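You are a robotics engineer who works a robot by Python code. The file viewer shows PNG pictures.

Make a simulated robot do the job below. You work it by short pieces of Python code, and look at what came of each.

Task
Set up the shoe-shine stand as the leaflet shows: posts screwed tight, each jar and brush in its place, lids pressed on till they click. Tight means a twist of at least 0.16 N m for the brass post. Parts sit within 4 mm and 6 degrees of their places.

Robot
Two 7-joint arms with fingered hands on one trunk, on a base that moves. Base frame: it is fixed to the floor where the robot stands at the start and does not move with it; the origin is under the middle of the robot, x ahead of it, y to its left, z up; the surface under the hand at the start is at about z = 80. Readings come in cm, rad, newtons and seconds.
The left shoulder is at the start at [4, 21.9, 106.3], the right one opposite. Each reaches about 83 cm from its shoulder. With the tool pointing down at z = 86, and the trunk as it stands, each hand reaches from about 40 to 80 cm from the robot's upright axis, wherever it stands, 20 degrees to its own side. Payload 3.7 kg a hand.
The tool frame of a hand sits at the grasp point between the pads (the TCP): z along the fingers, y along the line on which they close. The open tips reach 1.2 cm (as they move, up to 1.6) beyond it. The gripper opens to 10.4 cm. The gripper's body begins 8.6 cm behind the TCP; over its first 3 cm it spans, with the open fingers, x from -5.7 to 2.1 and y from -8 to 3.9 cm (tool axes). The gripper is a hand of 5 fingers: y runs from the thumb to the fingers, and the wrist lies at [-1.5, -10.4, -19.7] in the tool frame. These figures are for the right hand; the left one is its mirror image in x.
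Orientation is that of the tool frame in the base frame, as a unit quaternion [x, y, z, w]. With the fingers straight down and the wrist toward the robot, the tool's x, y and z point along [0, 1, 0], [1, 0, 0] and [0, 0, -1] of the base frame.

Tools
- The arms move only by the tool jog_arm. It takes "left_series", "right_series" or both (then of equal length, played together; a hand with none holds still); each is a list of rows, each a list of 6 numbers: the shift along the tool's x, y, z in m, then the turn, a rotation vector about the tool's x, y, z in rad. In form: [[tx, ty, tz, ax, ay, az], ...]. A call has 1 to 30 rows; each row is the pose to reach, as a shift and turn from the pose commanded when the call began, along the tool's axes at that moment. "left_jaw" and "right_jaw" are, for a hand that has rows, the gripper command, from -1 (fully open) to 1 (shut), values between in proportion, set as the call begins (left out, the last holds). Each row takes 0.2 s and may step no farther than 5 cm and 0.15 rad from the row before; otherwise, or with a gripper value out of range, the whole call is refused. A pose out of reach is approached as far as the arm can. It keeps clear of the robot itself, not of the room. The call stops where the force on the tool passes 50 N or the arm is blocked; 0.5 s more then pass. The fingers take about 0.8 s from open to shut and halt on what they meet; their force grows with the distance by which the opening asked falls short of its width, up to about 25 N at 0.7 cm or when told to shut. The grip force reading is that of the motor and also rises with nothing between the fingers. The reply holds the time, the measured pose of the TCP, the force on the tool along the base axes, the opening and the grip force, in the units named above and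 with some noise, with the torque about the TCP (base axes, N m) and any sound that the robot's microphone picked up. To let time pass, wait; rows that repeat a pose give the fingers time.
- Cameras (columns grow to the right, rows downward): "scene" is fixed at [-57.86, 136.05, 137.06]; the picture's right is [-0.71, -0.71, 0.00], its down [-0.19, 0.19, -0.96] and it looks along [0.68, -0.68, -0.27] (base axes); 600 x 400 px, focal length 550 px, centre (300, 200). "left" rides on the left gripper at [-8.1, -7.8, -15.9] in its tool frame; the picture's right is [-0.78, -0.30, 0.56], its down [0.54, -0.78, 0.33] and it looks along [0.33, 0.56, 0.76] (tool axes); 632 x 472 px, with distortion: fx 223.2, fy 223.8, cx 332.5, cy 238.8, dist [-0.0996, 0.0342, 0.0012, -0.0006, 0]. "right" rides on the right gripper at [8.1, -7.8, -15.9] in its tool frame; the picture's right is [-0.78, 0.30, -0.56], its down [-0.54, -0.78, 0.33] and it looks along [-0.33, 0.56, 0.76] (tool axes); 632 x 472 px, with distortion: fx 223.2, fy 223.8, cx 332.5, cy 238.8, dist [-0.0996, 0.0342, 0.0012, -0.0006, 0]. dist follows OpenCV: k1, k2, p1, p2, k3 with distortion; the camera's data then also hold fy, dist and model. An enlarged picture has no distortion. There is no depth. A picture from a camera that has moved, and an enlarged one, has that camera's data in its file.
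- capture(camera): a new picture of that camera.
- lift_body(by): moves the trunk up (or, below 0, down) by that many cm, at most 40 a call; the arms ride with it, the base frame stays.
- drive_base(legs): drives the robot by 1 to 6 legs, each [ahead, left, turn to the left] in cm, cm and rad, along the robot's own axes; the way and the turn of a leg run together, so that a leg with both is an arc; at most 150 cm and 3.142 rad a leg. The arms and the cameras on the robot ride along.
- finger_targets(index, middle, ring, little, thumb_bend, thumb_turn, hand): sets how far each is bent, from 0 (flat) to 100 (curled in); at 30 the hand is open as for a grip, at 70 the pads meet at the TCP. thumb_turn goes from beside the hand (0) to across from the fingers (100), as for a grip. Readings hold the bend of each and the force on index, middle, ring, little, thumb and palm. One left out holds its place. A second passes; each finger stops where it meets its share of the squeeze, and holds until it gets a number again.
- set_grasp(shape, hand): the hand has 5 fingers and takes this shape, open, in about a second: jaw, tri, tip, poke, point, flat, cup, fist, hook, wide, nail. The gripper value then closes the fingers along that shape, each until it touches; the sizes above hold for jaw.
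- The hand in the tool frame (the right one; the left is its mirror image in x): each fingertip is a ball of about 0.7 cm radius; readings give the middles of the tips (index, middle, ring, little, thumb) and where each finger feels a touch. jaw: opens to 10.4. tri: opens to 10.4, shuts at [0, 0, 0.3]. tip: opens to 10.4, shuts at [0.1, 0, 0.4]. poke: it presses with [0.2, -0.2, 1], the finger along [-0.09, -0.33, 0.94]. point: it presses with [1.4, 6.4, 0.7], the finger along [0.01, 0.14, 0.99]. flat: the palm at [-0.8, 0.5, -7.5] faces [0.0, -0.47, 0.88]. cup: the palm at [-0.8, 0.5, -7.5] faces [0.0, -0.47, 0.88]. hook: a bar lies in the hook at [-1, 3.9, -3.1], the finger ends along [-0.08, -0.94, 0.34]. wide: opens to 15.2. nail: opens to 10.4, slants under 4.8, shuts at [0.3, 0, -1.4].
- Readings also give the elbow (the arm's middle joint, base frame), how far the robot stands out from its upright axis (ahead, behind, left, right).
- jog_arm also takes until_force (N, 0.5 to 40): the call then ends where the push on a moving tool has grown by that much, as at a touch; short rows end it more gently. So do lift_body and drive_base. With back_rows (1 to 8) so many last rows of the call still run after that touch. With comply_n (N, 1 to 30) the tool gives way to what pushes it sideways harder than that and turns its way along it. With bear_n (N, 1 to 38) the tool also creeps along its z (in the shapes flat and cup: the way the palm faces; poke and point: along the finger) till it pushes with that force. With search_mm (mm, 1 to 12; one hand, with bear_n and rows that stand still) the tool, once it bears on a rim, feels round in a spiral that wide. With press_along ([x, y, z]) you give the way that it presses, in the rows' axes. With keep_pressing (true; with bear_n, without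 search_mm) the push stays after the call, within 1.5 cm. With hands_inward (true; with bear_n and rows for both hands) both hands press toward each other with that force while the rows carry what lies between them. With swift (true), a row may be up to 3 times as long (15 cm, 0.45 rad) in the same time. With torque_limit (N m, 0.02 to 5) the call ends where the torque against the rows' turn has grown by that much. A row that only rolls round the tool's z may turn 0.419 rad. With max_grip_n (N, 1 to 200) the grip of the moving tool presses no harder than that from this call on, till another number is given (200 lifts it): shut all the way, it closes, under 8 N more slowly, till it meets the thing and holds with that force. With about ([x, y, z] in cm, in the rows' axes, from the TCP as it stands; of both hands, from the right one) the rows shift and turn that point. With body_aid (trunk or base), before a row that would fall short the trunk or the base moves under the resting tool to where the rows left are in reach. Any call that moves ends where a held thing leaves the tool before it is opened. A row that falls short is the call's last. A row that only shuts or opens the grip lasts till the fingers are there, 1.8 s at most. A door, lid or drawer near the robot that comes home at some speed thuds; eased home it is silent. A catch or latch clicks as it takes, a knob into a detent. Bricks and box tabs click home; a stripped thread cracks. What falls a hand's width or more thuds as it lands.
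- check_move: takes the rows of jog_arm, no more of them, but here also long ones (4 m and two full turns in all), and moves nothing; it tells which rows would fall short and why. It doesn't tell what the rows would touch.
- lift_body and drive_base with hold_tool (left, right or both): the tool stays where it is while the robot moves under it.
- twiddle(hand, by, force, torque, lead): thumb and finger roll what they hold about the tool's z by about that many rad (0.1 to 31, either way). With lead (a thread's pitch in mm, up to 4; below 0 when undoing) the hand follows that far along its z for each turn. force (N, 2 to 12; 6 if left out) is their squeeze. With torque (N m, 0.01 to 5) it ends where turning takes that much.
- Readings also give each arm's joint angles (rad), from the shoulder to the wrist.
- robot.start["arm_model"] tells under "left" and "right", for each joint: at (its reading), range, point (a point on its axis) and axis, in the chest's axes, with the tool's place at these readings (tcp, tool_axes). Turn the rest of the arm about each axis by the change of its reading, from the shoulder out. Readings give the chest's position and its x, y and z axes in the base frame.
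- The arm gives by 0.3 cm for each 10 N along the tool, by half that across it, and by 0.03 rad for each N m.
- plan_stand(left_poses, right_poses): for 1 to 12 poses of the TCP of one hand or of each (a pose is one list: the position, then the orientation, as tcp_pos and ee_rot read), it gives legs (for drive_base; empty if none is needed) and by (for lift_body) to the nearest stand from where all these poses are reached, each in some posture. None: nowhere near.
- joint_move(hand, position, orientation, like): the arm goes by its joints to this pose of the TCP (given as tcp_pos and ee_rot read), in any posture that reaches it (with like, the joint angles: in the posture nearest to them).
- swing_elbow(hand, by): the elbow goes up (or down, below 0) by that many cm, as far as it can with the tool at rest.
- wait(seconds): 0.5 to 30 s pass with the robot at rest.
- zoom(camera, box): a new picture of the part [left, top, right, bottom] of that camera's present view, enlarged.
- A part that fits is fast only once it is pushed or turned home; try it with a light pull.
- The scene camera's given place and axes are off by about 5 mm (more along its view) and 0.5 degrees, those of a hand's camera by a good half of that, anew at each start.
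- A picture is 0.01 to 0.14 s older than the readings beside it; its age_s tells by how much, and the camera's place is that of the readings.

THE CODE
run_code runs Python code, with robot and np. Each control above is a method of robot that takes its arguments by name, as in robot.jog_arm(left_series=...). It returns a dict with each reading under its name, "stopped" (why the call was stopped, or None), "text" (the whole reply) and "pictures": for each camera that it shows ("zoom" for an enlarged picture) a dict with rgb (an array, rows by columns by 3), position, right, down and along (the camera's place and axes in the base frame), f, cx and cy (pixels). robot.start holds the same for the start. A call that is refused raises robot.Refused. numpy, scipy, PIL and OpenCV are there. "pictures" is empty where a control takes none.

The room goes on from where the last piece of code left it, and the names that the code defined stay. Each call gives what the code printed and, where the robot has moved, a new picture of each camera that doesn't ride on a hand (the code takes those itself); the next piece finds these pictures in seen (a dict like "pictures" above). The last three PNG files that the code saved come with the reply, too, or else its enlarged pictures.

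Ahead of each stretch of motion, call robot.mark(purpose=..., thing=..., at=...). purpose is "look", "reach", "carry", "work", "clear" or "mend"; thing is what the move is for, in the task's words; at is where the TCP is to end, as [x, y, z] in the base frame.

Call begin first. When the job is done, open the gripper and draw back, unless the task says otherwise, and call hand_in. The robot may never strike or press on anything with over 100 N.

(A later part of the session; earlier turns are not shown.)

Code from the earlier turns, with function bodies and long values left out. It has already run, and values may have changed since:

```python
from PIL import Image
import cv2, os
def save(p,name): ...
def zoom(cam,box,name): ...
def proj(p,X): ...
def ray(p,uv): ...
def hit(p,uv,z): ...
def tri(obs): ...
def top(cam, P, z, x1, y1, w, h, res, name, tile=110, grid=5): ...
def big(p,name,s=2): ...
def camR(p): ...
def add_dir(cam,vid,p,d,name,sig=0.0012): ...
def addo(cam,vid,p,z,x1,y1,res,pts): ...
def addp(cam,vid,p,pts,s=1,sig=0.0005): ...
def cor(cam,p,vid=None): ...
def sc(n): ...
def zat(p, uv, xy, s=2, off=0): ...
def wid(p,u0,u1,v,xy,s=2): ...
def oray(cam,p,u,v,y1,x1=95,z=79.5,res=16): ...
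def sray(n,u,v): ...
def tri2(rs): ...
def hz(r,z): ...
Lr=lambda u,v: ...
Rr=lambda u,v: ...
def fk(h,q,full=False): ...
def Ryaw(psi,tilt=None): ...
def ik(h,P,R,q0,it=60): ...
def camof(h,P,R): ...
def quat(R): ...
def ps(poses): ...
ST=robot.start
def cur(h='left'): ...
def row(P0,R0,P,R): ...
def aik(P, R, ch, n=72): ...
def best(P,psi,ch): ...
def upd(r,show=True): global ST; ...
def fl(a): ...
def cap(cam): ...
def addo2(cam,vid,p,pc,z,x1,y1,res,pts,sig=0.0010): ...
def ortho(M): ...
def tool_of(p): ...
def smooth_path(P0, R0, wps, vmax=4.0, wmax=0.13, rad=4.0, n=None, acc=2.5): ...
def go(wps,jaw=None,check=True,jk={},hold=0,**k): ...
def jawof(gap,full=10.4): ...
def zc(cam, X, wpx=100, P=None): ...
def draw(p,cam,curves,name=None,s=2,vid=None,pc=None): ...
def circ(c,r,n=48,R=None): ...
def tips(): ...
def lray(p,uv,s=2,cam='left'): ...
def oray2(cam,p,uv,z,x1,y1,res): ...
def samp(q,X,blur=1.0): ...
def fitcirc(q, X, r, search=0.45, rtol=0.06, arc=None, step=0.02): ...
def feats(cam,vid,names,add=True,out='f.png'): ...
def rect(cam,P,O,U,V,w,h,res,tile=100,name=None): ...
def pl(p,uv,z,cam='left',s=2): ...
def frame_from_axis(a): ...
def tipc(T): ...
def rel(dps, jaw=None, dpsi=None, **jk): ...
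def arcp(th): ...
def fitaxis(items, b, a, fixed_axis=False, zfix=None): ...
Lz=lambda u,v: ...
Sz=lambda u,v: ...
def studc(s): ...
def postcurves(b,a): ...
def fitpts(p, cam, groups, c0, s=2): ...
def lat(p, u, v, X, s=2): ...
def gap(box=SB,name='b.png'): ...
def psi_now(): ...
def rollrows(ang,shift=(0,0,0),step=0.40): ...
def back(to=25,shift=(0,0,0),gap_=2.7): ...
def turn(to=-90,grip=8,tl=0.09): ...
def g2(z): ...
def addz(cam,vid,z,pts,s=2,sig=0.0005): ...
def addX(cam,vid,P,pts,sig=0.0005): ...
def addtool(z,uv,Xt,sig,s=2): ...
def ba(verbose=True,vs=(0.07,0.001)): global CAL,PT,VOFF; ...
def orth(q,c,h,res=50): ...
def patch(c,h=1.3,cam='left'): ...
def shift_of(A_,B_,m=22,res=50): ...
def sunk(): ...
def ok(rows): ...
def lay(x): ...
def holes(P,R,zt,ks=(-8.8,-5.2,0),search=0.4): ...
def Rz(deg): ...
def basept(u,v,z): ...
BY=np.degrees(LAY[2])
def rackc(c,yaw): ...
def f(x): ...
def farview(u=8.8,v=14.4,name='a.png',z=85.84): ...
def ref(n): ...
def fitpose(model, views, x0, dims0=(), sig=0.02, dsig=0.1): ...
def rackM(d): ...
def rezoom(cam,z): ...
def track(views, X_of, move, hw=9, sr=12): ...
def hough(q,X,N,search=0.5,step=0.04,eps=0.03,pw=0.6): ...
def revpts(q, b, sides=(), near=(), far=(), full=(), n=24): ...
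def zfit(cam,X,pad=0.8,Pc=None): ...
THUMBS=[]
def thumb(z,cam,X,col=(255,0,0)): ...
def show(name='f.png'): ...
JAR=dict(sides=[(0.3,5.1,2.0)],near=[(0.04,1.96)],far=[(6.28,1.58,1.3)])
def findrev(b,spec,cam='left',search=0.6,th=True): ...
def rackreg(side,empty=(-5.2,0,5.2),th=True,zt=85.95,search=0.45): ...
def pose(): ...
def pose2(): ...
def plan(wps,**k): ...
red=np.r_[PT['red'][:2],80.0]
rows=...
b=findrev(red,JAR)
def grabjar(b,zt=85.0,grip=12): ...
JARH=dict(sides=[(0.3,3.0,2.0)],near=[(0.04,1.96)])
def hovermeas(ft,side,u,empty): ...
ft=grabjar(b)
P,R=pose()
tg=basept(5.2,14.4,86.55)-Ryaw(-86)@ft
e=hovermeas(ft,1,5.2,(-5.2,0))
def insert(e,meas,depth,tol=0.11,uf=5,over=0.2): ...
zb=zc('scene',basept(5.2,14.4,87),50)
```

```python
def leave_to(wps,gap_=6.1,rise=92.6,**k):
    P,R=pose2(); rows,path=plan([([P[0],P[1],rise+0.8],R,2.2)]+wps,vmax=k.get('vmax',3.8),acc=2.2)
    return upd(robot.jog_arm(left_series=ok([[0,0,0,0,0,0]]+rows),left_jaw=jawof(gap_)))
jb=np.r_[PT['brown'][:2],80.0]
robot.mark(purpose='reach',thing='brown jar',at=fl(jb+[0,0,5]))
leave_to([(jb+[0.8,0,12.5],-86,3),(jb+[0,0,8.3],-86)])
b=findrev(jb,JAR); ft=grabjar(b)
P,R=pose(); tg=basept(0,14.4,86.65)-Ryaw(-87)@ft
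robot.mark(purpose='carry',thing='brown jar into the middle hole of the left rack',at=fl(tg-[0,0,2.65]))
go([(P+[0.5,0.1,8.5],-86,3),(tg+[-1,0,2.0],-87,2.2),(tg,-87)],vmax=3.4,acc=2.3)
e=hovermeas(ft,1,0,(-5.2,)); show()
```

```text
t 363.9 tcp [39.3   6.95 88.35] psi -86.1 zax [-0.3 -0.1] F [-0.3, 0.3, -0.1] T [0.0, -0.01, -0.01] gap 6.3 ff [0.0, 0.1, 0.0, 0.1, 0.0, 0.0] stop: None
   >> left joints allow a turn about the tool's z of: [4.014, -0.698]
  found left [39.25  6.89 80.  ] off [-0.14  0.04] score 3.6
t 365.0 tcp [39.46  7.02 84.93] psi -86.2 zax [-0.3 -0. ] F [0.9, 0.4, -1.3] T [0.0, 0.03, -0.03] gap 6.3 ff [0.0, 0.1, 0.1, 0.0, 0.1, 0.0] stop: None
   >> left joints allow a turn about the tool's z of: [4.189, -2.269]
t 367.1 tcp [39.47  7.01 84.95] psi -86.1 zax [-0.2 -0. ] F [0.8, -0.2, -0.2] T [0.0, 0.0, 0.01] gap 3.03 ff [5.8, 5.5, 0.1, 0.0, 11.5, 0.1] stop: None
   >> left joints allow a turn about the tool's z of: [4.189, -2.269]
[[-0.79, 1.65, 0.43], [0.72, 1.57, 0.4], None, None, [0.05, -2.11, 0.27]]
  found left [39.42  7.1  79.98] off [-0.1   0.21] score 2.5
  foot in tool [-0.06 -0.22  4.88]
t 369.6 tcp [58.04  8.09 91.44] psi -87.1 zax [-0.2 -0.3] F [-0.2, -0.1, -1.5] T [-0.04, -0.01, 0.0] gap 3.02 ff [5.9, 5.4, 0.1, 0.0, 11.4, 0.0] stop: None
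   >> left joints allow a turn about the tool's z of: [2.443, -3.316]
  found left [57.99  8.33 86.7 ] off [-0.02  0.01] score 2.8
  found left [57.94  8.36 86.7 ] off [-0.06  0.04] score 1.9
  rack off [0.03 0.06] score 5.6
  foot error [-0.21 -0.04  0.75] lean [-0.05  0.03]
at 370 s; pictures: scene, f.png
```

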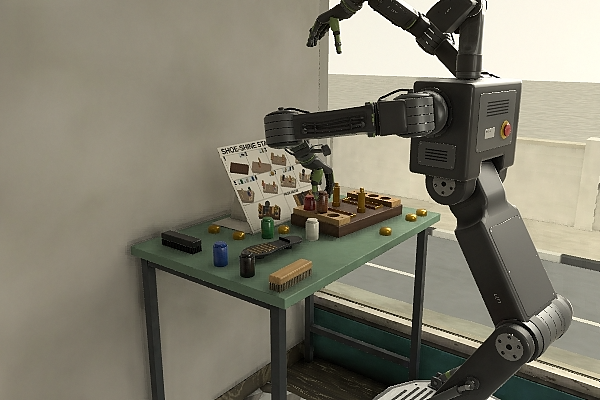

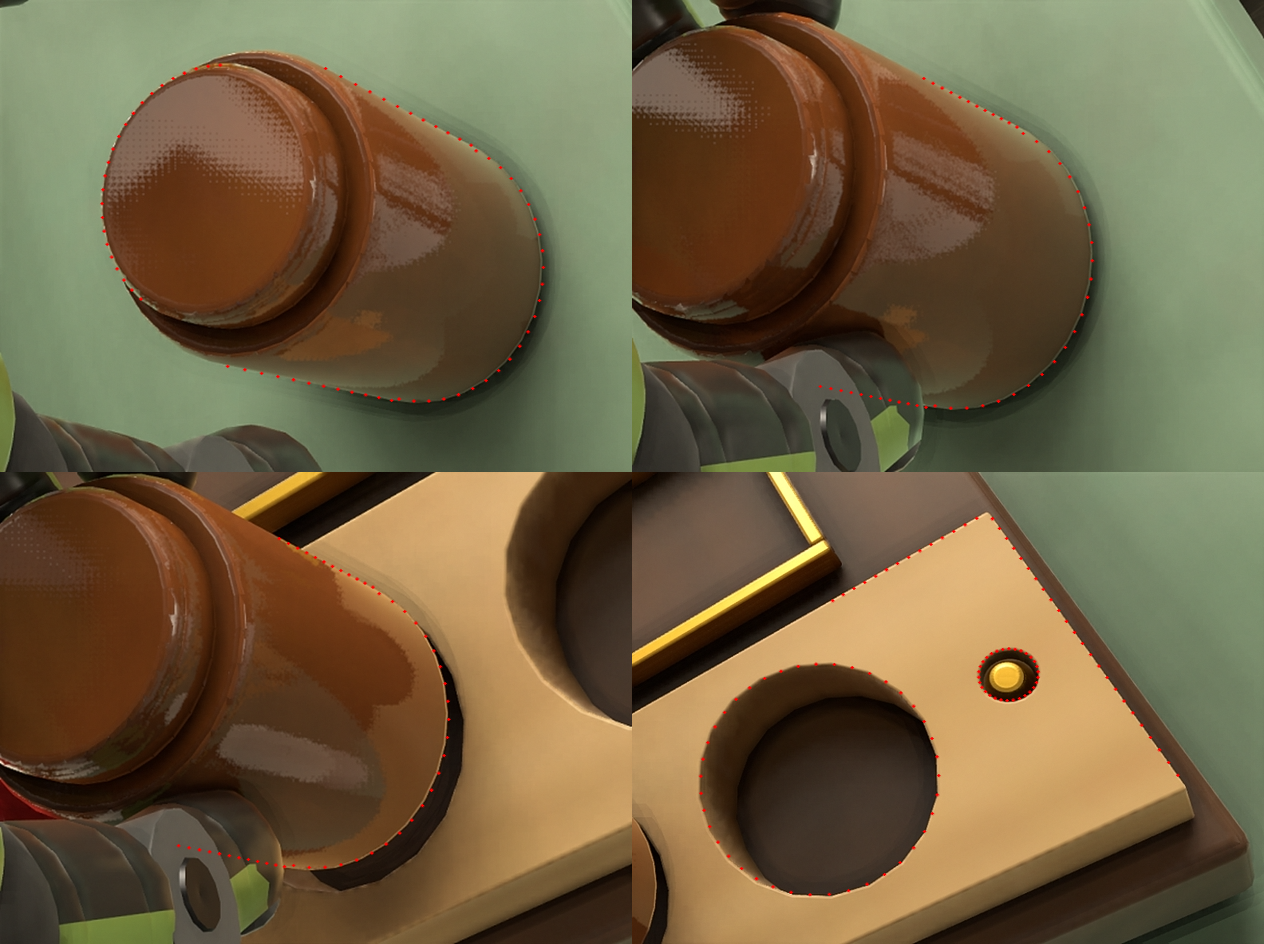

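```python
s=insert(e,lambda:hovermeas(ft,1,0,(-5.2,)),2.0); THUMBS.clear()
assert abs(s)<0.35
jb=findrev([46.15,50.05,80.0],JAR,cam='scene',search=0.5); jb=np.array([46.15,50.05,80.0])
robot.mark(purpose='reach',thing='black jar',at=fl(jb+[0,0,5]))
leave_to([(jb+[0.3,-1,12.5],-66,3),(jb+[0,0,8.3],-65)]); print(ST['left_joint angles'],ST['left_elbow'])
b=findrev(jb,JAR,search=0.8); print(pose()[0]); show()
```

```text
t 370.5 tcp [58.3   8.13 91.32] psi -87.1 zax [-0.1 -0.2] F [-0.4, 0.0, -1.6] T [0.01, 0.01, -0.01] gap 3.09 ff [6.8, 6.0, 0.0, 0.0, 12.3, 0.1] stop: None
   >> left joints allow a turn about the tool's z of: [2.443, -0.349]
  found left [58.19  8.22 86.48] off [-0.08 -0.01] score 2.9
  found left [58.2   8.25 86.48] off [-0.07  0.02] score 1.9
  rack off [ 0.05 -0.12] score 5.6
  foot error [-0.04  0.04  0.53] lean [0.01 0.02]
t 373.3 tcp [58.47  8.02 88.86] psi -87.1 zax [-0.1 -0.2] F [0.5, 0.6, 1.6] T [0.03, -0.01, -0.01] gap 3.1 ff [7.1, 6.3, 0.1, 0.1, 12.8, 0.0] stop: stopped in row 10 (left hand): the force on the tool changed by as much as was asked; the commanded pose now lies on the row's line, as far along as the tool got
   >> left joints allow a turn about the tool's z of: [2.443, -0.349] | stopped in row 10 (left hand): the force on the tool changed by as much as was asked; the commanded pose now lies on the row's line, as far along as the tool got
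  went down 2.44 of 2.53
  found scene [46.03 49.94 80.  ] off [-0.12 -0.11] score 2.2
t 378.0 tcp [45.91 49.95 88.38] psi -65.0 zax [0.1 0.2] F [0.0, 0.7, -0.2] T [-0.02, 0.01, 0.04] gap 6.24 ff [0.1, 0.0, 0.0, 0.0, 0.0, 0.0] stop: None
   >> left joints allow a turn about the tool's z of: [1.92, -0.698]
[1.189, 1.592, -1.667, 1.452, 2.375, -1.026, -1.658] [17.05, 53.89, 121.34]
  found left [46.12 50.04 80.  ] off [-0.03 -0.01] score 3.7
[46.04 49.93 88.35]
at 378 s; pictures: scene, f.png
```

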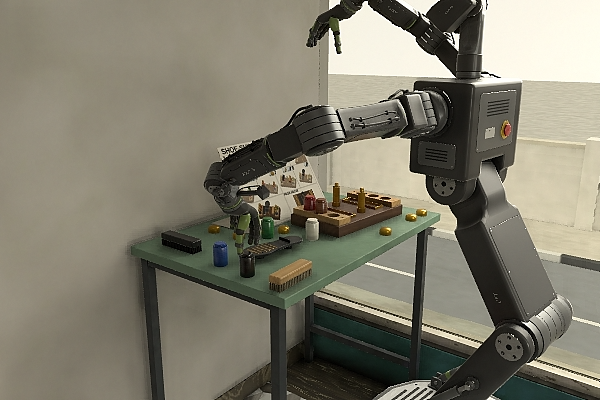

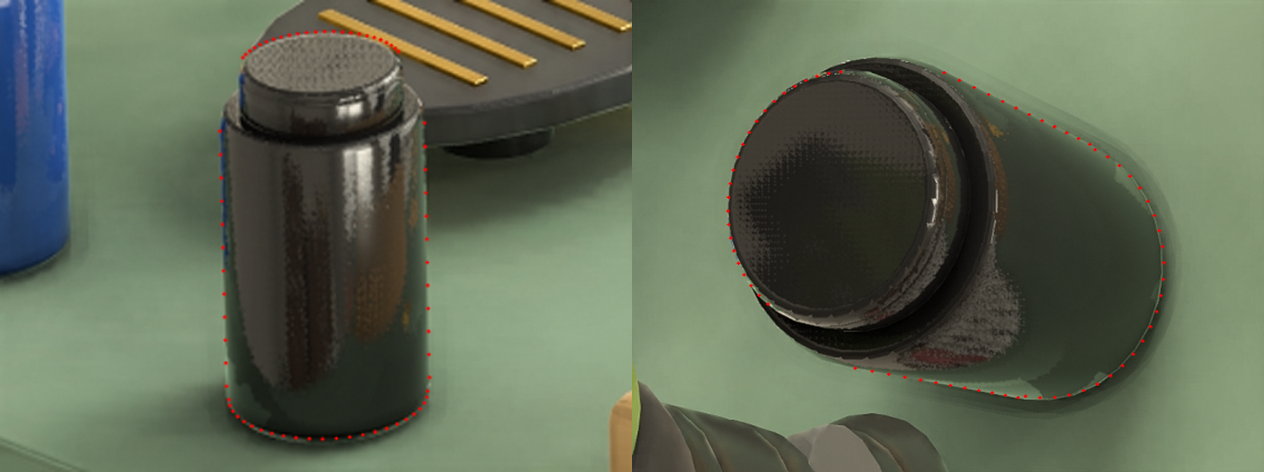

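```python
ft=grabjar(b)
P,R=pose(); tg=basept(-5.2,14.4,86.65)-Ryaw(-87)@ft
robot.mark(purpose='carry',thing='black jar into the near hole of the left rack',at=fl(tg-[0,0,2.65]))
go([(P+[0.1,-0.5,8.8],-66,3.5),(tg+[-0.3,1,2.3],-87,2.2),(tg,-87)],vmax=3.8,acc=2.5)
e=hovermeas(ft,1,-5.2,()); show()
```

```text
t 379.0 tcp [46.   50.2  84.84] psi -65.0 zax [0.1 0.2] F [-1.2, 0.0, -0.7] T [0.0, 0.0, -0.02] gap 6.24 ff [0.1, 0.0, 0.0, 0.0, 0.0, 0.1] stop: None
   >> left joints allow a turn about the tool's z of: [1.92, -0.698]
t 381.1 tcp [46.01 50.22 84.86] psi -65.0 zax [0.1 0.2] F [-0.6, -1.0, 0.3] T [0.01, 0.04, 0.0] gap 3.18 ff [6.2, 5.3, 0.0, 0.0, 11.2, 0.0] stop: None
   >> left joints allow a turn about the tool's z of: [1.92, -0.698]
[[-0.68, 1.81, 0.38], [0.73, 1.73, 0.38], None, None, [0.04, -2.09, 0.35]]
  found left [45.97 50.29 80.03] off [-0.06  0.13] score 2.1
  foot in tool [-0.01 -0.13  4.94]
t 384.7 tcp [53.05  8.17 91.83] psi -86.9 zax [-0.1 -0.1] F [0.2, -0.6, -0.3] T [0.0, -0.02, 0.02] gap 3.13 ff [5.7, 5.5, 0.1, 0.0, 10.8, 0.0] stop: None
   >> left joints allow a turn about the tool's z of: [2.793, -2.967]
  found left [52.63  8.56 86.89] off [-0.41  0.28] score 2.6
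  found left [52.96  8.28 86.89] off [-0.08 -0.  ] score 2.1
  rack off [0.04 0.02] score 4.3
  foot error [-0.38  0.37  0.94] lean [ 0.33 -0.28]
at 385 s; pictures: scene, f.png
```

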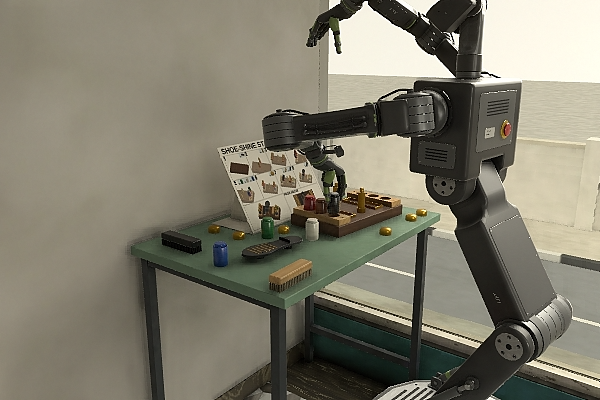

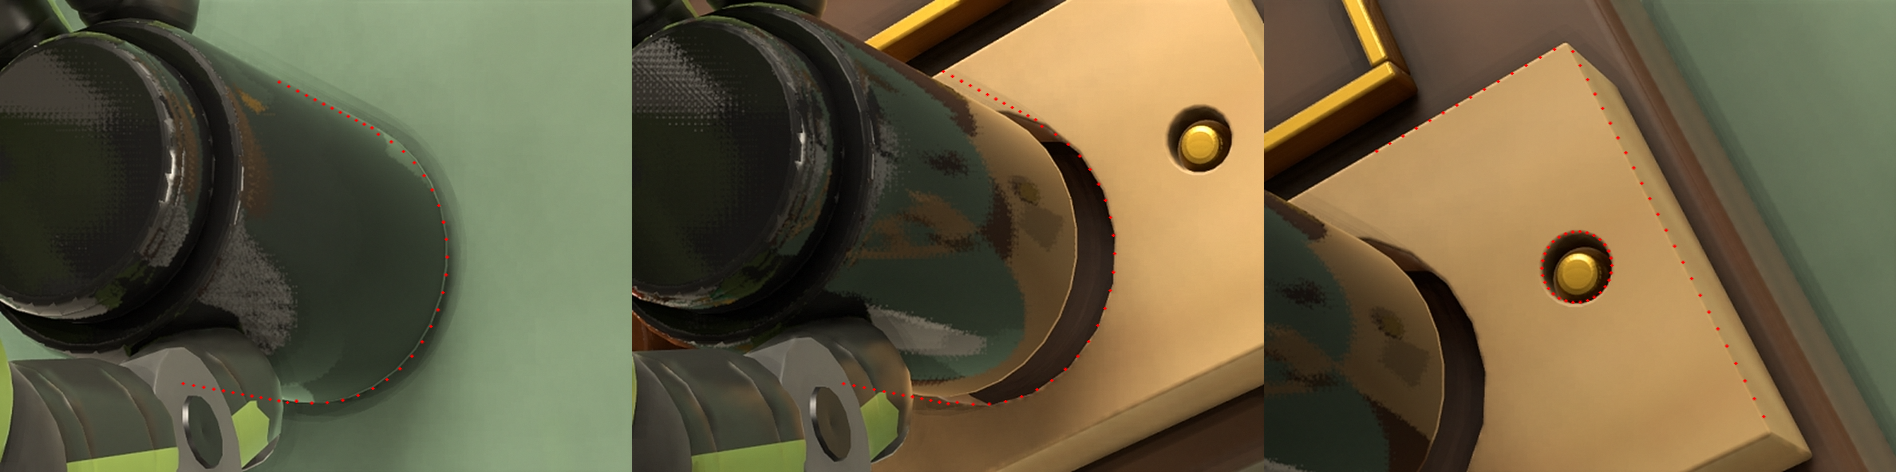

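```python
def hovermeas(ft,side,u,empty):
    P,R=pose(); f=findrev(P+R@ft,JARH,search=0.1); top_=findrev(P+R@ft,dict(far=[(6.28,1.58,1.4)],near=[(5.38,1.95)]),search=0.3,th=False); o=rackreg(side,empty)
    e=f-(basept(u,14.4*side,85.95)+o); print('  foot error',e,'lean',(top_-f)[:2]); assert np.linalg.norm((top_-f)[:2])<0.25; return e
e=hovermeas(ft,1,-5.2,()); show()
s=insert(e,lambda:hovermeas(ft,1,-5.2,()),2.0); THUMBS.clear()
zb=zc('scene',basept(0,14.4,87),70); big(zb,'b.png',1)
```

```text
found left [53.05  8.26 86.89] off [ 0.01 -0.02] score 1.9
  found left [52.97  8.28 86.89] off [-0.08 -0.  ] score 2.0
  rack off [0.04 0.01] score 4.3
  foot error [0.04 0.07 0.94] lean [-0.09  0.02]
t 387.6 tcp [53.25  7.94 88.98] psi -86.9 zax [-0.1 -0.1] F [-0.2, 0.0, 1.9] T [0.04, 0.03, 0.0] gap 3.13 ff [6.1, 5.6, 0.0, 0.0, 11.5, 0.0] stop: stopped in row 10 (left hand): the force on the tool changed by as much as was asked; the commanded pose now lies on the row's line, as far along as the tool got
   >> left joints allow a turn about the tool's z of: [2.793, -2.967] | stopped in row 10 (left hand): the force on the tool changed by as much as was asked; the commanded pose now lies on the row's line, as far along as the tool got
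  went down 2.85 of 2.94
at 388 s; pictures: scene, f.png, b.png
```

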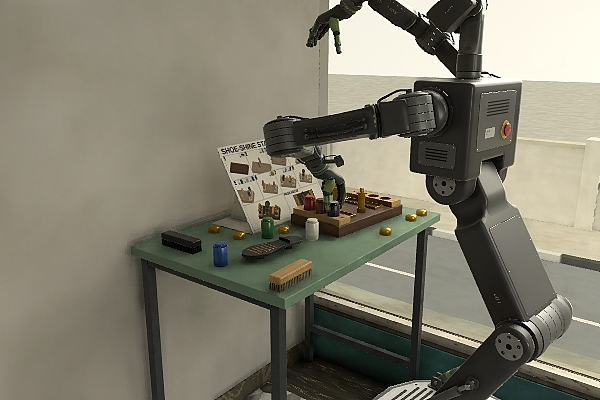

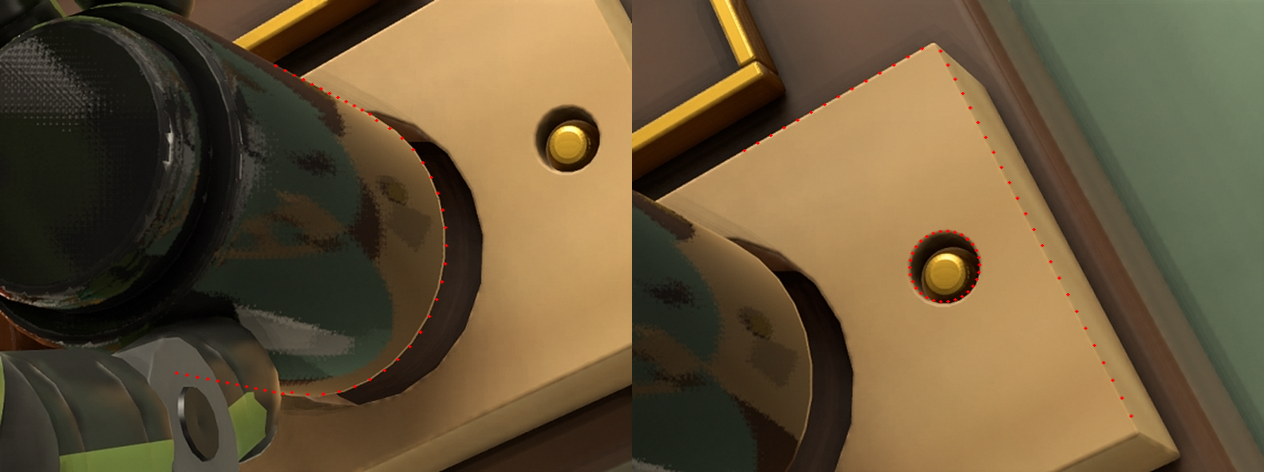

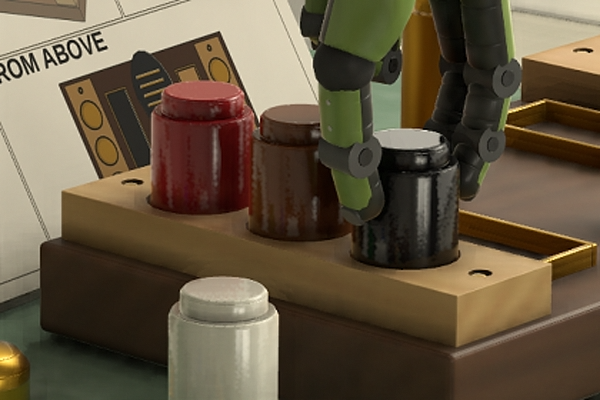

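```python
jb=np.r_[PT['green'][:2],80.0]
robot.mark(purpose='reach',thing='green jar',at=fl(jb+[0,0,5]))
leave_to([(jb+[-0.8,-1,12.8],-67,3),(jb+[0,0,8.3],-65)])
b=findrev(jb,JAR); ft=grabjar(b)
P,R=pose(); tg=basept(5.2,-14.4,86.65)-Ryaw(-65)@ft
robot.mark(purpose='carry',thing='green jar into the far hole of the right rack',at=fl(tg-[0,0,2.65]))
go([(P+[-0.3,-0.5,14.8],-65,6),(np.r_[tg[:2]+[-0.3,0.5],99.8],-65,4.5),(tg,-65)],vmax=4.0,acc=2.5); print(ST['left_joint angles'])
e=hovermeas(ft,-1,5.2,(-5.2,0)); show()
```

```text
t 391.1 tcp [64.59 26.14 88.35] psi -65.3 zax [0.1 0. ] F [-0.6, 0.0, -0.6] T [0.03, -0.02, 0.0] gap 6.1 ff [0.0, 0.0, 0.0, 0.0, 0.0, 0.1] stop: None
   >> left joints allow a turn about the tool's z of: [2.094, -0.349]
  found left [64.84 25.98 80.  ] off [ 0.11 -0.03] score 3.5
t 392.3 tcp [65.   25.89 84.96] psi -65.3 zax [0.1 0. ] F [0.5, 0.1, -0.4] T [-0.01, 0.02, -0.01] gap 6.1 ff [0.1, 0.0, 0.1, 0.0, 0.0, 0.1] stop: None
   >> left joints allow a turn about the tool's z of: [1.222, -0.349]
t 394.0 tcp [65.01 26.05 84.9 ] psi -65.0 zax [-0.   0.2] F [-0.4, 0.7, -0.4] T [0.04, -0.02, -0.04] gap 3.31 ff [5.4, 4.7, 0.0, 0.0, 10.3, 0.0] stop: None
   >> left joints allow a turn about the tool's z of: [1.222, -0.349]
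[[-0.84, 1.97, 0.41], [0.59, 1.74, 0.29], None, None, [-0.05, -1.96, 0.33]]
  found left [64.75 26.04 80.  ] off [-0.18 -0.01] score 2.7
  foot in tool [-0.19 -0.07  4.91]
t 398.9 tcp [ 64.2  -20.33  91.39] psi -64.7 zax [ 0.2 -0.2] F [0.9, -0.5, -1.9] T [0.05, -0.02, 0.04] gap 3.11 ff [6.3, 5.8, 0.1, 0.0, 11.1, 0.1] stop: None
   >> left joints allow a turn about the tool's z of: [0.524, -1.222]
[1.358, -0.157, -1.618, 0.937, 1.414, -0.785, -0.017]
  found left [ 64.23 -20.31  86.61] off [0.05 0.07] score 2.1
  found left [ 64.2  -20.38  86.61] off [0.02 0.  ] score 2.2
  rack off [0.11 0.04] score 5.0
  foot error [0.03 0.01 0.66] lean [-0.03 -0.06]
at 399 s; pictures: scene, f.png
```

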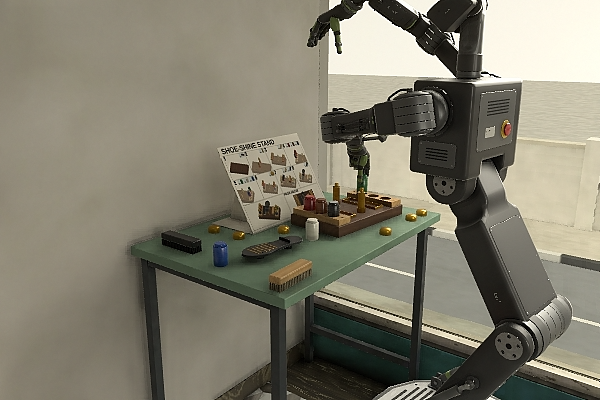

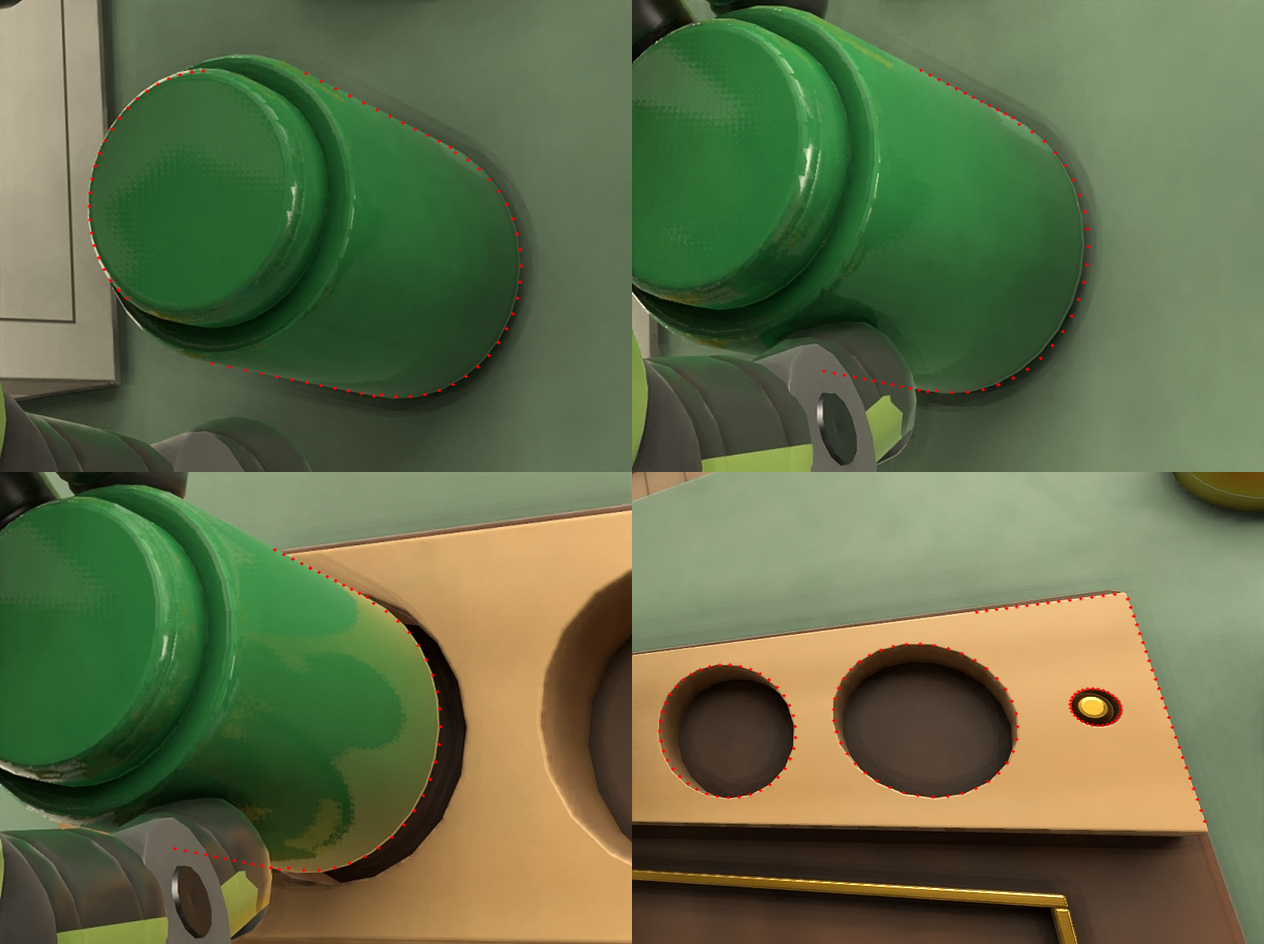

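```python
s=insert(e,lambda:hovermeas(ft,-1,5.2,(-5.2,0)),2.0); THUMBS.clear(); assert abs(s)<0.35
jb=np.r_[PT['white'][:2],80.0]
robot.mark(purpose='reach',thing='white jar',at=fl(jb+[0,0,5]))
leave_to([(jb+[0.2,-0.3,15.8],-27,3.5),(jb+[0,0,8.3],-25)],rise=95.2)
b=findrev(jb,JAR); ft=grabjar(b)
P,R=pose(); tg=basept(0,-14.4,86.65)-Ryaw(-76)@ft
robot.mark(purpose='carry',thing='white jar into the middle hole of the right rack',at=fl(tg-[0,0,2.65]))
go([(P+[0.1,0,14.8],-30,4.5),(np.r_[tg[:2]+[-0.1,0.3],99.8],-76,4.0),(tg,-76)],vmax=4.0,acc=2.5); print(ST['left_joint angles'])
e=hovermeas(ft,-1,0,(-5.2,)); show()
```

```text
t 401.2 tcp [ 64.25 -20.37  88.75] psi -64.7 zax [ 0.2 -0.3] F [0.7, 0.0, 2.9] T [0.04, 0.03, -0.03] gap 3.11 ff [6.6, 5.5, 0.1, 0.0, 11.0, 0.1] stop: None
   >> left joints allow a turn about the tool's z of: [0.349, -1.047]
  went down 2.66 of 2.66
t 407.4 tcp [54.11 17.17 88.19] psi -25.3 zax [0. 0.] F [-0.5, 0.2, 0.2] T [0.0, -0.01, 0.03] gap 6.22 ff [0.0, 0.0, 0.1, 0.0, 0.0, 0.0] stop: None
   >> left joints allow a turn about the tool's z of: [0.524, -2.094]
  found left [53.77 17.09 80.  ] off [-0.1  0. ] score 4.8
t 408.6 tcp [53.88 16.95 85.13] psi -25.3 zax [0. 0.] F [0.2, 0.0, 0.1] T [0.02, -0.02, 0.02] gap 6.22 ff [0.1, 0.1, 0.0, 0.1, 0.0, 0.1] stop: None
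   >> left joints allow a turn about the tool's z of: [0.524, -2.094]
t 410.7 tcp [53.89 16.93 85.15] psi -25.3 zax [ 0.1 -0.1] F [-0.3, 0.0, 0.5] T [0.01, 0.0, 0.01] gap 3.18 ff [3.4, 3.7, 0.0, 0.0, 7.1, 0.1] stop: None
   >> left joints allow a turn about the tool's z of: [0.524, -2.094]
[[-0.58, 1.63, 0.33], [0.79, 1.81, 0.36], None, None, [0.08, -2.07, 0.27]]
  found left [53.78 17.08 80.03] off [0.02 0.26] score 4.4
  foot in tool [ 0.24 -0.1   5.24]
t 414.6 tcp [ 58.88 -20.68  91.54] psi -75.8 zax [-0.3  0.3] F [0.5, 0.4, -1.5] T [-0.01, -0.03, -0.01] gap 3.15 ff [4.8, 5.8, 0.1, 0.0, 10.0, 0.0] stop: None
   >> left joints allow a turn about the tool's z of: [0.698, -1.396]
[1.349, -0.105, -1.618, 1.122, 1.445, -0.815, -0.105]
  found left [ 59.11 -20.59  86.26] off [0.02 0.01] score 2.3
  found left [ 59.18 -20.66  86.26] off [ 0.09 -0.05] score 2.1
  rack off [0.01 0.01] score 5.3
  foot error [ 0.2  -0.12  0.31] lean [ 0.07 -0.06]
at 415 s; pictures: scene, f.png
```

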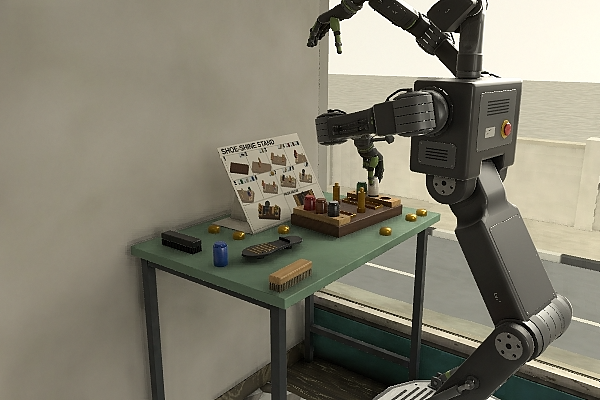

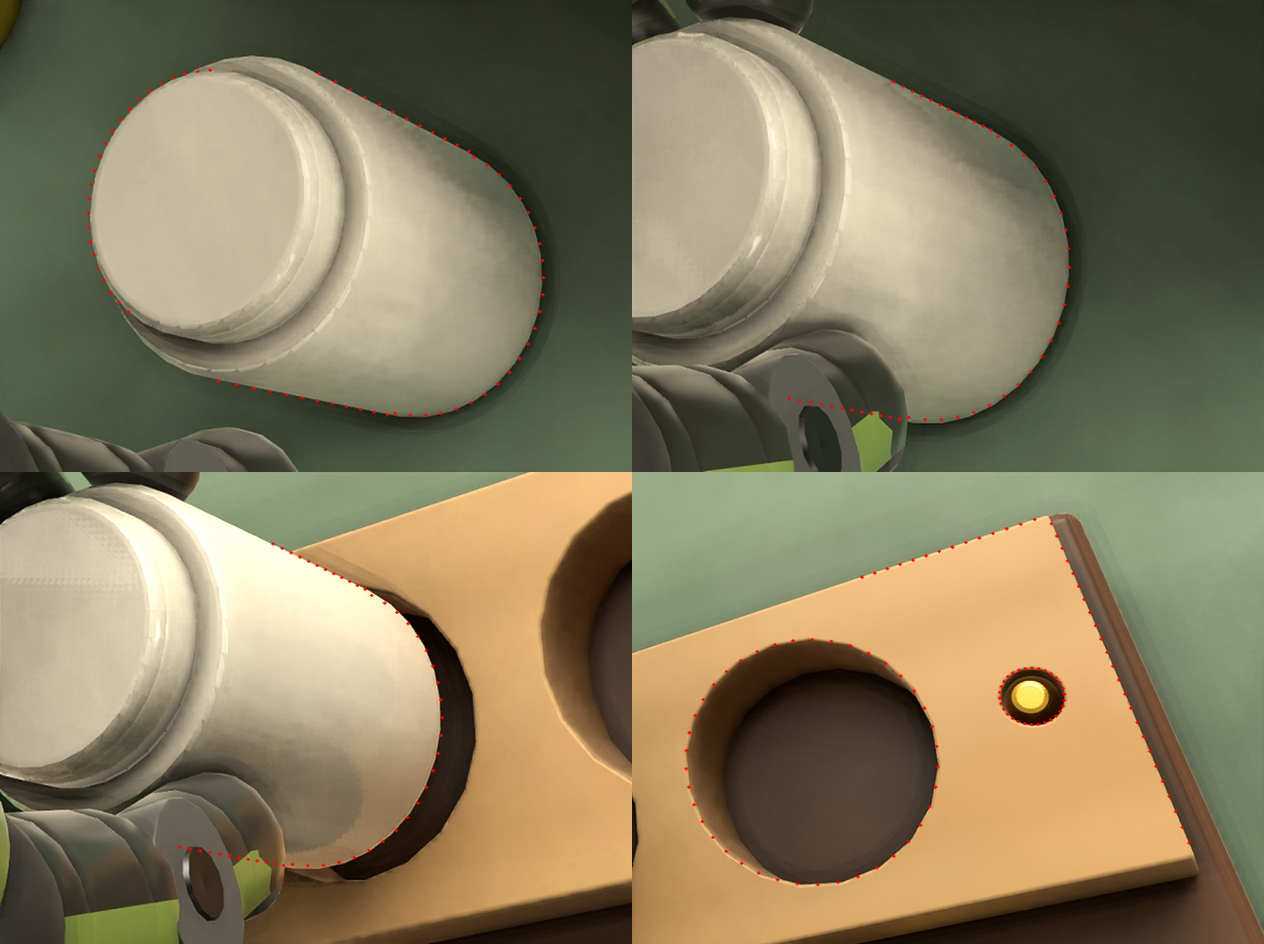

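```python
s=insert(e,lambda:hovermeas(ft,-1,0,(-5.2,)),2.0); THUMBS.clear(); assert abs(s)<0.35
jb=np.r_[PT['blue'][:2],80.0]
robot.mark(purpose='reach',thing='blue jar',at=fl(jb+[0,0,5]))
leave_to([([57.5,5,96],-68,8),(jb+[0,-1,13],-55,3.5),(jb+[0,0,8.3],-55)],rise=95.2,vmax=4.4)
b=findrev(jb,JAR); ft=grabjar(b)
P,R=pose(); tg=basept(-5.2,-14.4,86.65)-Ryaw(-80)@ft
robot.mark(purpose='carry',thing='blue jar into the near hole of the right rack',at=fl(tg-[0,0,2.65]))
go([(P+[0,-1,10],-56,4.5),([55,18,99.8],-66,8),(np.r_[tg[:2]+[-0.1,0.3],99.8],-80,4.0),(tg,-80)],vmax=4.3,acc=2.5); print(ST['left_joint angles'])
e=hovermeas(ft,-1,-5.2,()); show()
```

```text
t 416.1 tcp [ 58.58 -20.51  91.41] psi -75.6 zax [-0.3  0.2] F [-0.5, 0.6, -1.3] T [-0.02, -0.01, 0.01] gap 3.15 ff [4.8, 5.8, 0.0, 0.1, 10.2, 0.0] stop: None
   >> left joints allow a turn about the tool's z of: [0.698, -1.396]
  found left [ 58.82 -20.26  86.33] off [0.02 0.01] score 2.2
  found left [ 58.88 -20.31  86.33] off [ 0.08 -0.04] score 2.0
  rack off [-0.02  0.1 ] score 5.3
  foot error [-0.06  0.13  0.38] lean [ 0.06 -0.06]
t 416.9 tcp [ 58.63 -20.48  91.49] psi -75.6 zax [-0.3  0.3] F [-0.3, 0.0, -1.6] T [0.0, 0.0, -0.03] gap 3.17 ff [4.6, 6.0, 0.0, 0.1, 10.2, 0.0] stop: None
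   >> left joints allow a turn about the tool's z of: [0.698, -1.396]
  found left [ 58.89 -20.46  86.34] off [0.05 0.03] score 2.2
  found left [ 58.95 -20.54  86.34] off [ 0.12 -0.06] score 2.1
  rack off [-0.03 -0.06] score 5.3
  foot error [0.02 0.09 0.39] lean [ 0.06 -0.09]
t 419.9 tcp [ 58.67 -20.6   89.02] psi -75.6 zax [-0.3  0.2] F [-0.7, -0.3, 1.0] T [-0.01, -0.07, 0.01] gap 3.4 ff [5.9, 6.8, 0.0, 0.0, 10.3, 0.1] stop: stopped in row 10 (left hand): the force on the tool changed by as much as was asked; the commanded pose now lies on the row's line, as far along as the tool got
   >> left joints allow a turn about the tool's z of: [0.698, -1.396] | stopped in row 10 (left hand): the force on the tool changed by as much as was asked; the commanded pose now lies on the row's line, as far along as the tool got
  went down 2.45 of 2.39
t 426.2 tcp [57.33 50.45 88.37] psi -55.4 zax [0.1 0.1] F [0.4, 0.8, -0.2] T [0.0, -0.02, 0.04] gap 6.03 ff [0.0, 0.0, 0.0, 0.0, 0.1, 0.0] stop: None
   >> left joints allow a turn about the tool's z of: [0.873, -0.698]
  found left [56.93 50.37 80.  ] off [ 0.16 -0.07] score 4.3
t 427.5 tcp [56.91 50.3  84.94] psi -55.3 zax [-0.1  0.1] F [-0.2, -0.2, 0.8] T [-0.01, 0.01, -0.02] gap 6.03 ff [0.0, 0.0, 0.0, 0.1, 0.0, 0.0] stop: None
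   >> left joints allow a turn about the tool's z of: [0.698, -0.698]
t 429.2 tcp [56.88 50.34 84.9 ] psi -55.3 zax [-0.1  0.1] F [-1.0, 0.2, 1.0] T [0.02, 0.0, -0.01] gap 3.36 ff [3.5, 3.1, 0.1, 0.1, 6.7, 0.1] stop: None
   >> left joints allow a turn about the tool's z of: [0.698, -0.698]
[[-0.64, 1.83, 0.41], [0.69, 1.72, 0.4], None, None, [-0.13, -1.98, 0.33]]
  found left [56.8  50.38 80.  ] off [0.02 0.11] score 3.2
  foot in tool [ 0.07 -0.08  4.91]
t 435.0 tcp [ 53.68 -20.63  91.76] psi -79.7 zax [ 0.1 -0.3] F [0.2, -0.5, -0.9] T [-0.01, -0.04, 0.01] gap 3.31 ff [5.6, 4.9, 0.0, 0.1, 9.8, 0.0] stop: None
   >> left joints allow a turn about the tool's z of: [0.873, -1.571]
[1.316, -0.045, -1.602, 1.347, 1.304, -0.845, 0.028]
  found left [ 53.84 -20.64  86.86] off [ 0.07 -0.  ] score 2.1
  found left [ 53.8  -20.66  86.86] off [ 0.03 -0.02] score 1.9
  rack off [-0.03  0.16] score 4.2
  foot error [ 0.17 -0.18  0.91] lean [-0.04 -0.02]
at 435 s; pictures: scene, f.png
```

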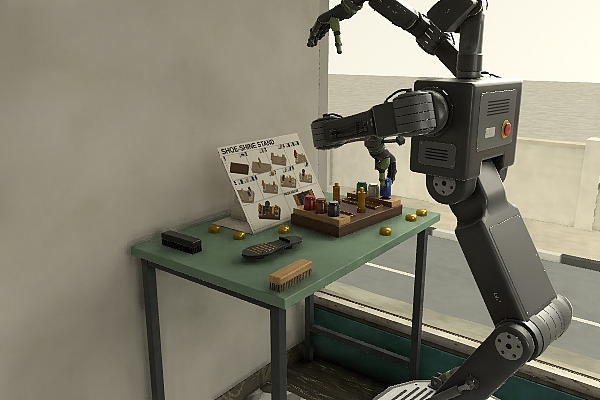

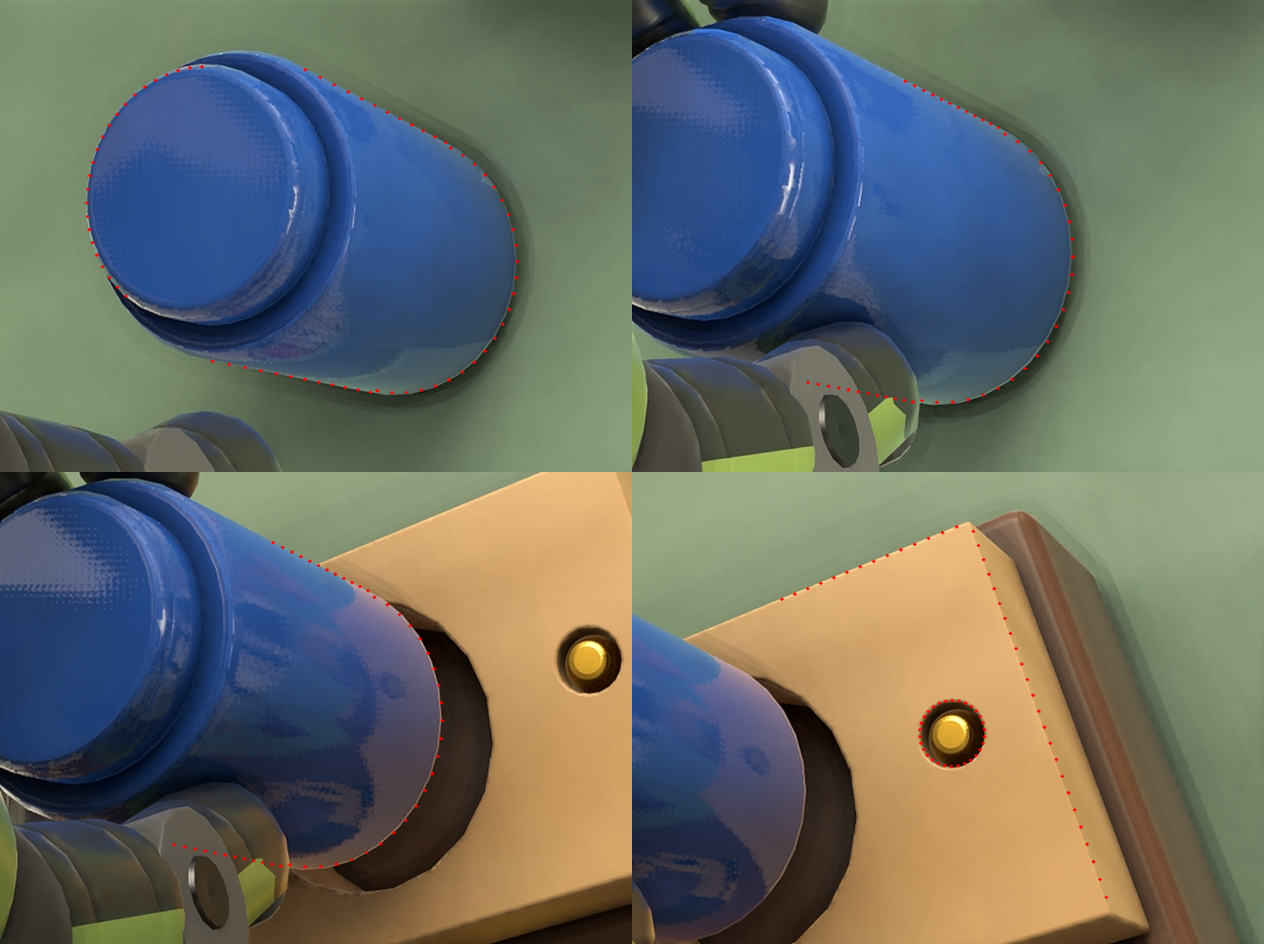

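```python
def insert(e,meas,depth,tol=0.13,uf=5,over=0.2):
    for k in range(2):
        if np.hypot(e[0],e[1])<=(tol if k else 0.16): break
        d=np.r_[-0.75*e[:2],-max(0,min(0.45,e[2]-0.35))]; rel([d*.6,d]); e=meas()
    d=np.r_[-e[:2],0]*0.6; h=e[2]; zz=[min(0.1,h*.3),h,h+0.15,h+0.35]
    while zz[-1]<h+depth-0.6: zz.append(min(zz[-1]+0.45,h+depth-0.3))
    zz+=[h+depth-0.1,h+depth+0.08,h+depth+over+0.1]; z0=pose2()[0][2]
    r=rel([d+[0,0,-z] for z in zz],until_force=uf); gone=z0-pose2()[0][2]; print('  went down %.2f of %.2f'%(gone,h+depth)); return gone-(h+depth)
s=insert(e,lambda:hovermeas(ft,-1,-5.2,()),2.0); THUMBS.clear()
LID=dict(sides=[(0.1,1.1,1.98)],near=[(0.02,1.98)])
LIDS={}
for n,xy in dict(l4=(40.5,-3.0),l5=(43.2,-21.6),l6=(44.0,-29.3)).items(): LIDS[n]=findrev([*xy,80.0],LID)
zl=zc('scene',LIDS['l5']+[0,0,1],22); 
prof=[(0,1.98),(1.0,1.98),(1.4,1.85),(1.8,1.45),(2.05,0.9)]
draw(zl,'scene',[(circ(LIDS['l5']+[0,0,h],r),(255,0,0)) for h,r in prof],'b.png'); show()
```

```text
t 435.8 tcp [ 53.71 -20.5   91.22] psi -79.7 zax [ 0.1 -0.3] F [0.4, 0.1, -1.1] T [-0.02, 0.0, 0.01] gap 3.3 ff [5.0, 5.0, 0.0, 0.0, 9.5, 0.1] stop: None
   >> left joints allow a turn about the tool's z of: [0.873, -1.571]
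  found left [ 53.8  -20.49  86.44] off [0.09 0.  ] score 2.4
  found left [ 53.75 -20.52  86.44] off [ 0.04 -0.02] score 2.0
  rack off [ 0.02 -0.03] score 4.0
  foot error [0.08 0.16 0.49] lean [-0.05 -0.02]
t 436.3 tcp [ 53.66 -20.58  91.21] psi -79.7 zax [ 0.1 -0.3] F [1.0, -0.1, -1.8] T [0.01, 0.02, -0.02] gap 3.3 ff [5.2, 4.9, 0.0, 0.0, 9.5, 0.1] stop: None
   >> left joints allow a turn about the tool's z of: [0.873, -1.571]
  found left [ 53.71 -20.52  86.3 ] off [0.09 0.  ] score 2.4
  found left [ 53.67 -20.54  86.3 ] off [ 0.05 -0.01] score 1.9
  rack off [-0.09  0.06] score 4.5
  foot error [0.11 0.03 0.35] lean [-0.04 -0.02]
t 439.1 tcp [ 53.68 -20.55  88.76] psi -79.6 zax [ 0.1 -0.1] F [0.0, -0.1, -0.4] T [0.0, 0.01, -0.01] gap 3.33 ff [4.8, 4.4, 0.0, 0.1, 10.0, 0.1] stop: stopped in row 10 (left hand): the force on the tool changed by as much as was asked; the commanded pose now lies on the row's line, as far along as the tool got
   >> left joints allow a turn about the tool's z of: [0.873, -1.571] | stopped in row 10 (left hand): the force on the tool changed by as much as was asked; the commanded pose now lies on the row's line, as far along as the tool got
  went down 2.37 of 2.35
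  found left [41.04 -2.68 80.  ] off [0.54 0.32] score 1.4
  found left [ 42.88 -21.58  80.  ] off [-0.32  0.02] score 2.2
  found left [ 43.66 -29.86  80.  ] off [-0.34 -0.56] score 2.4
at 439 s; pictures: scene, b.png, f.png
```

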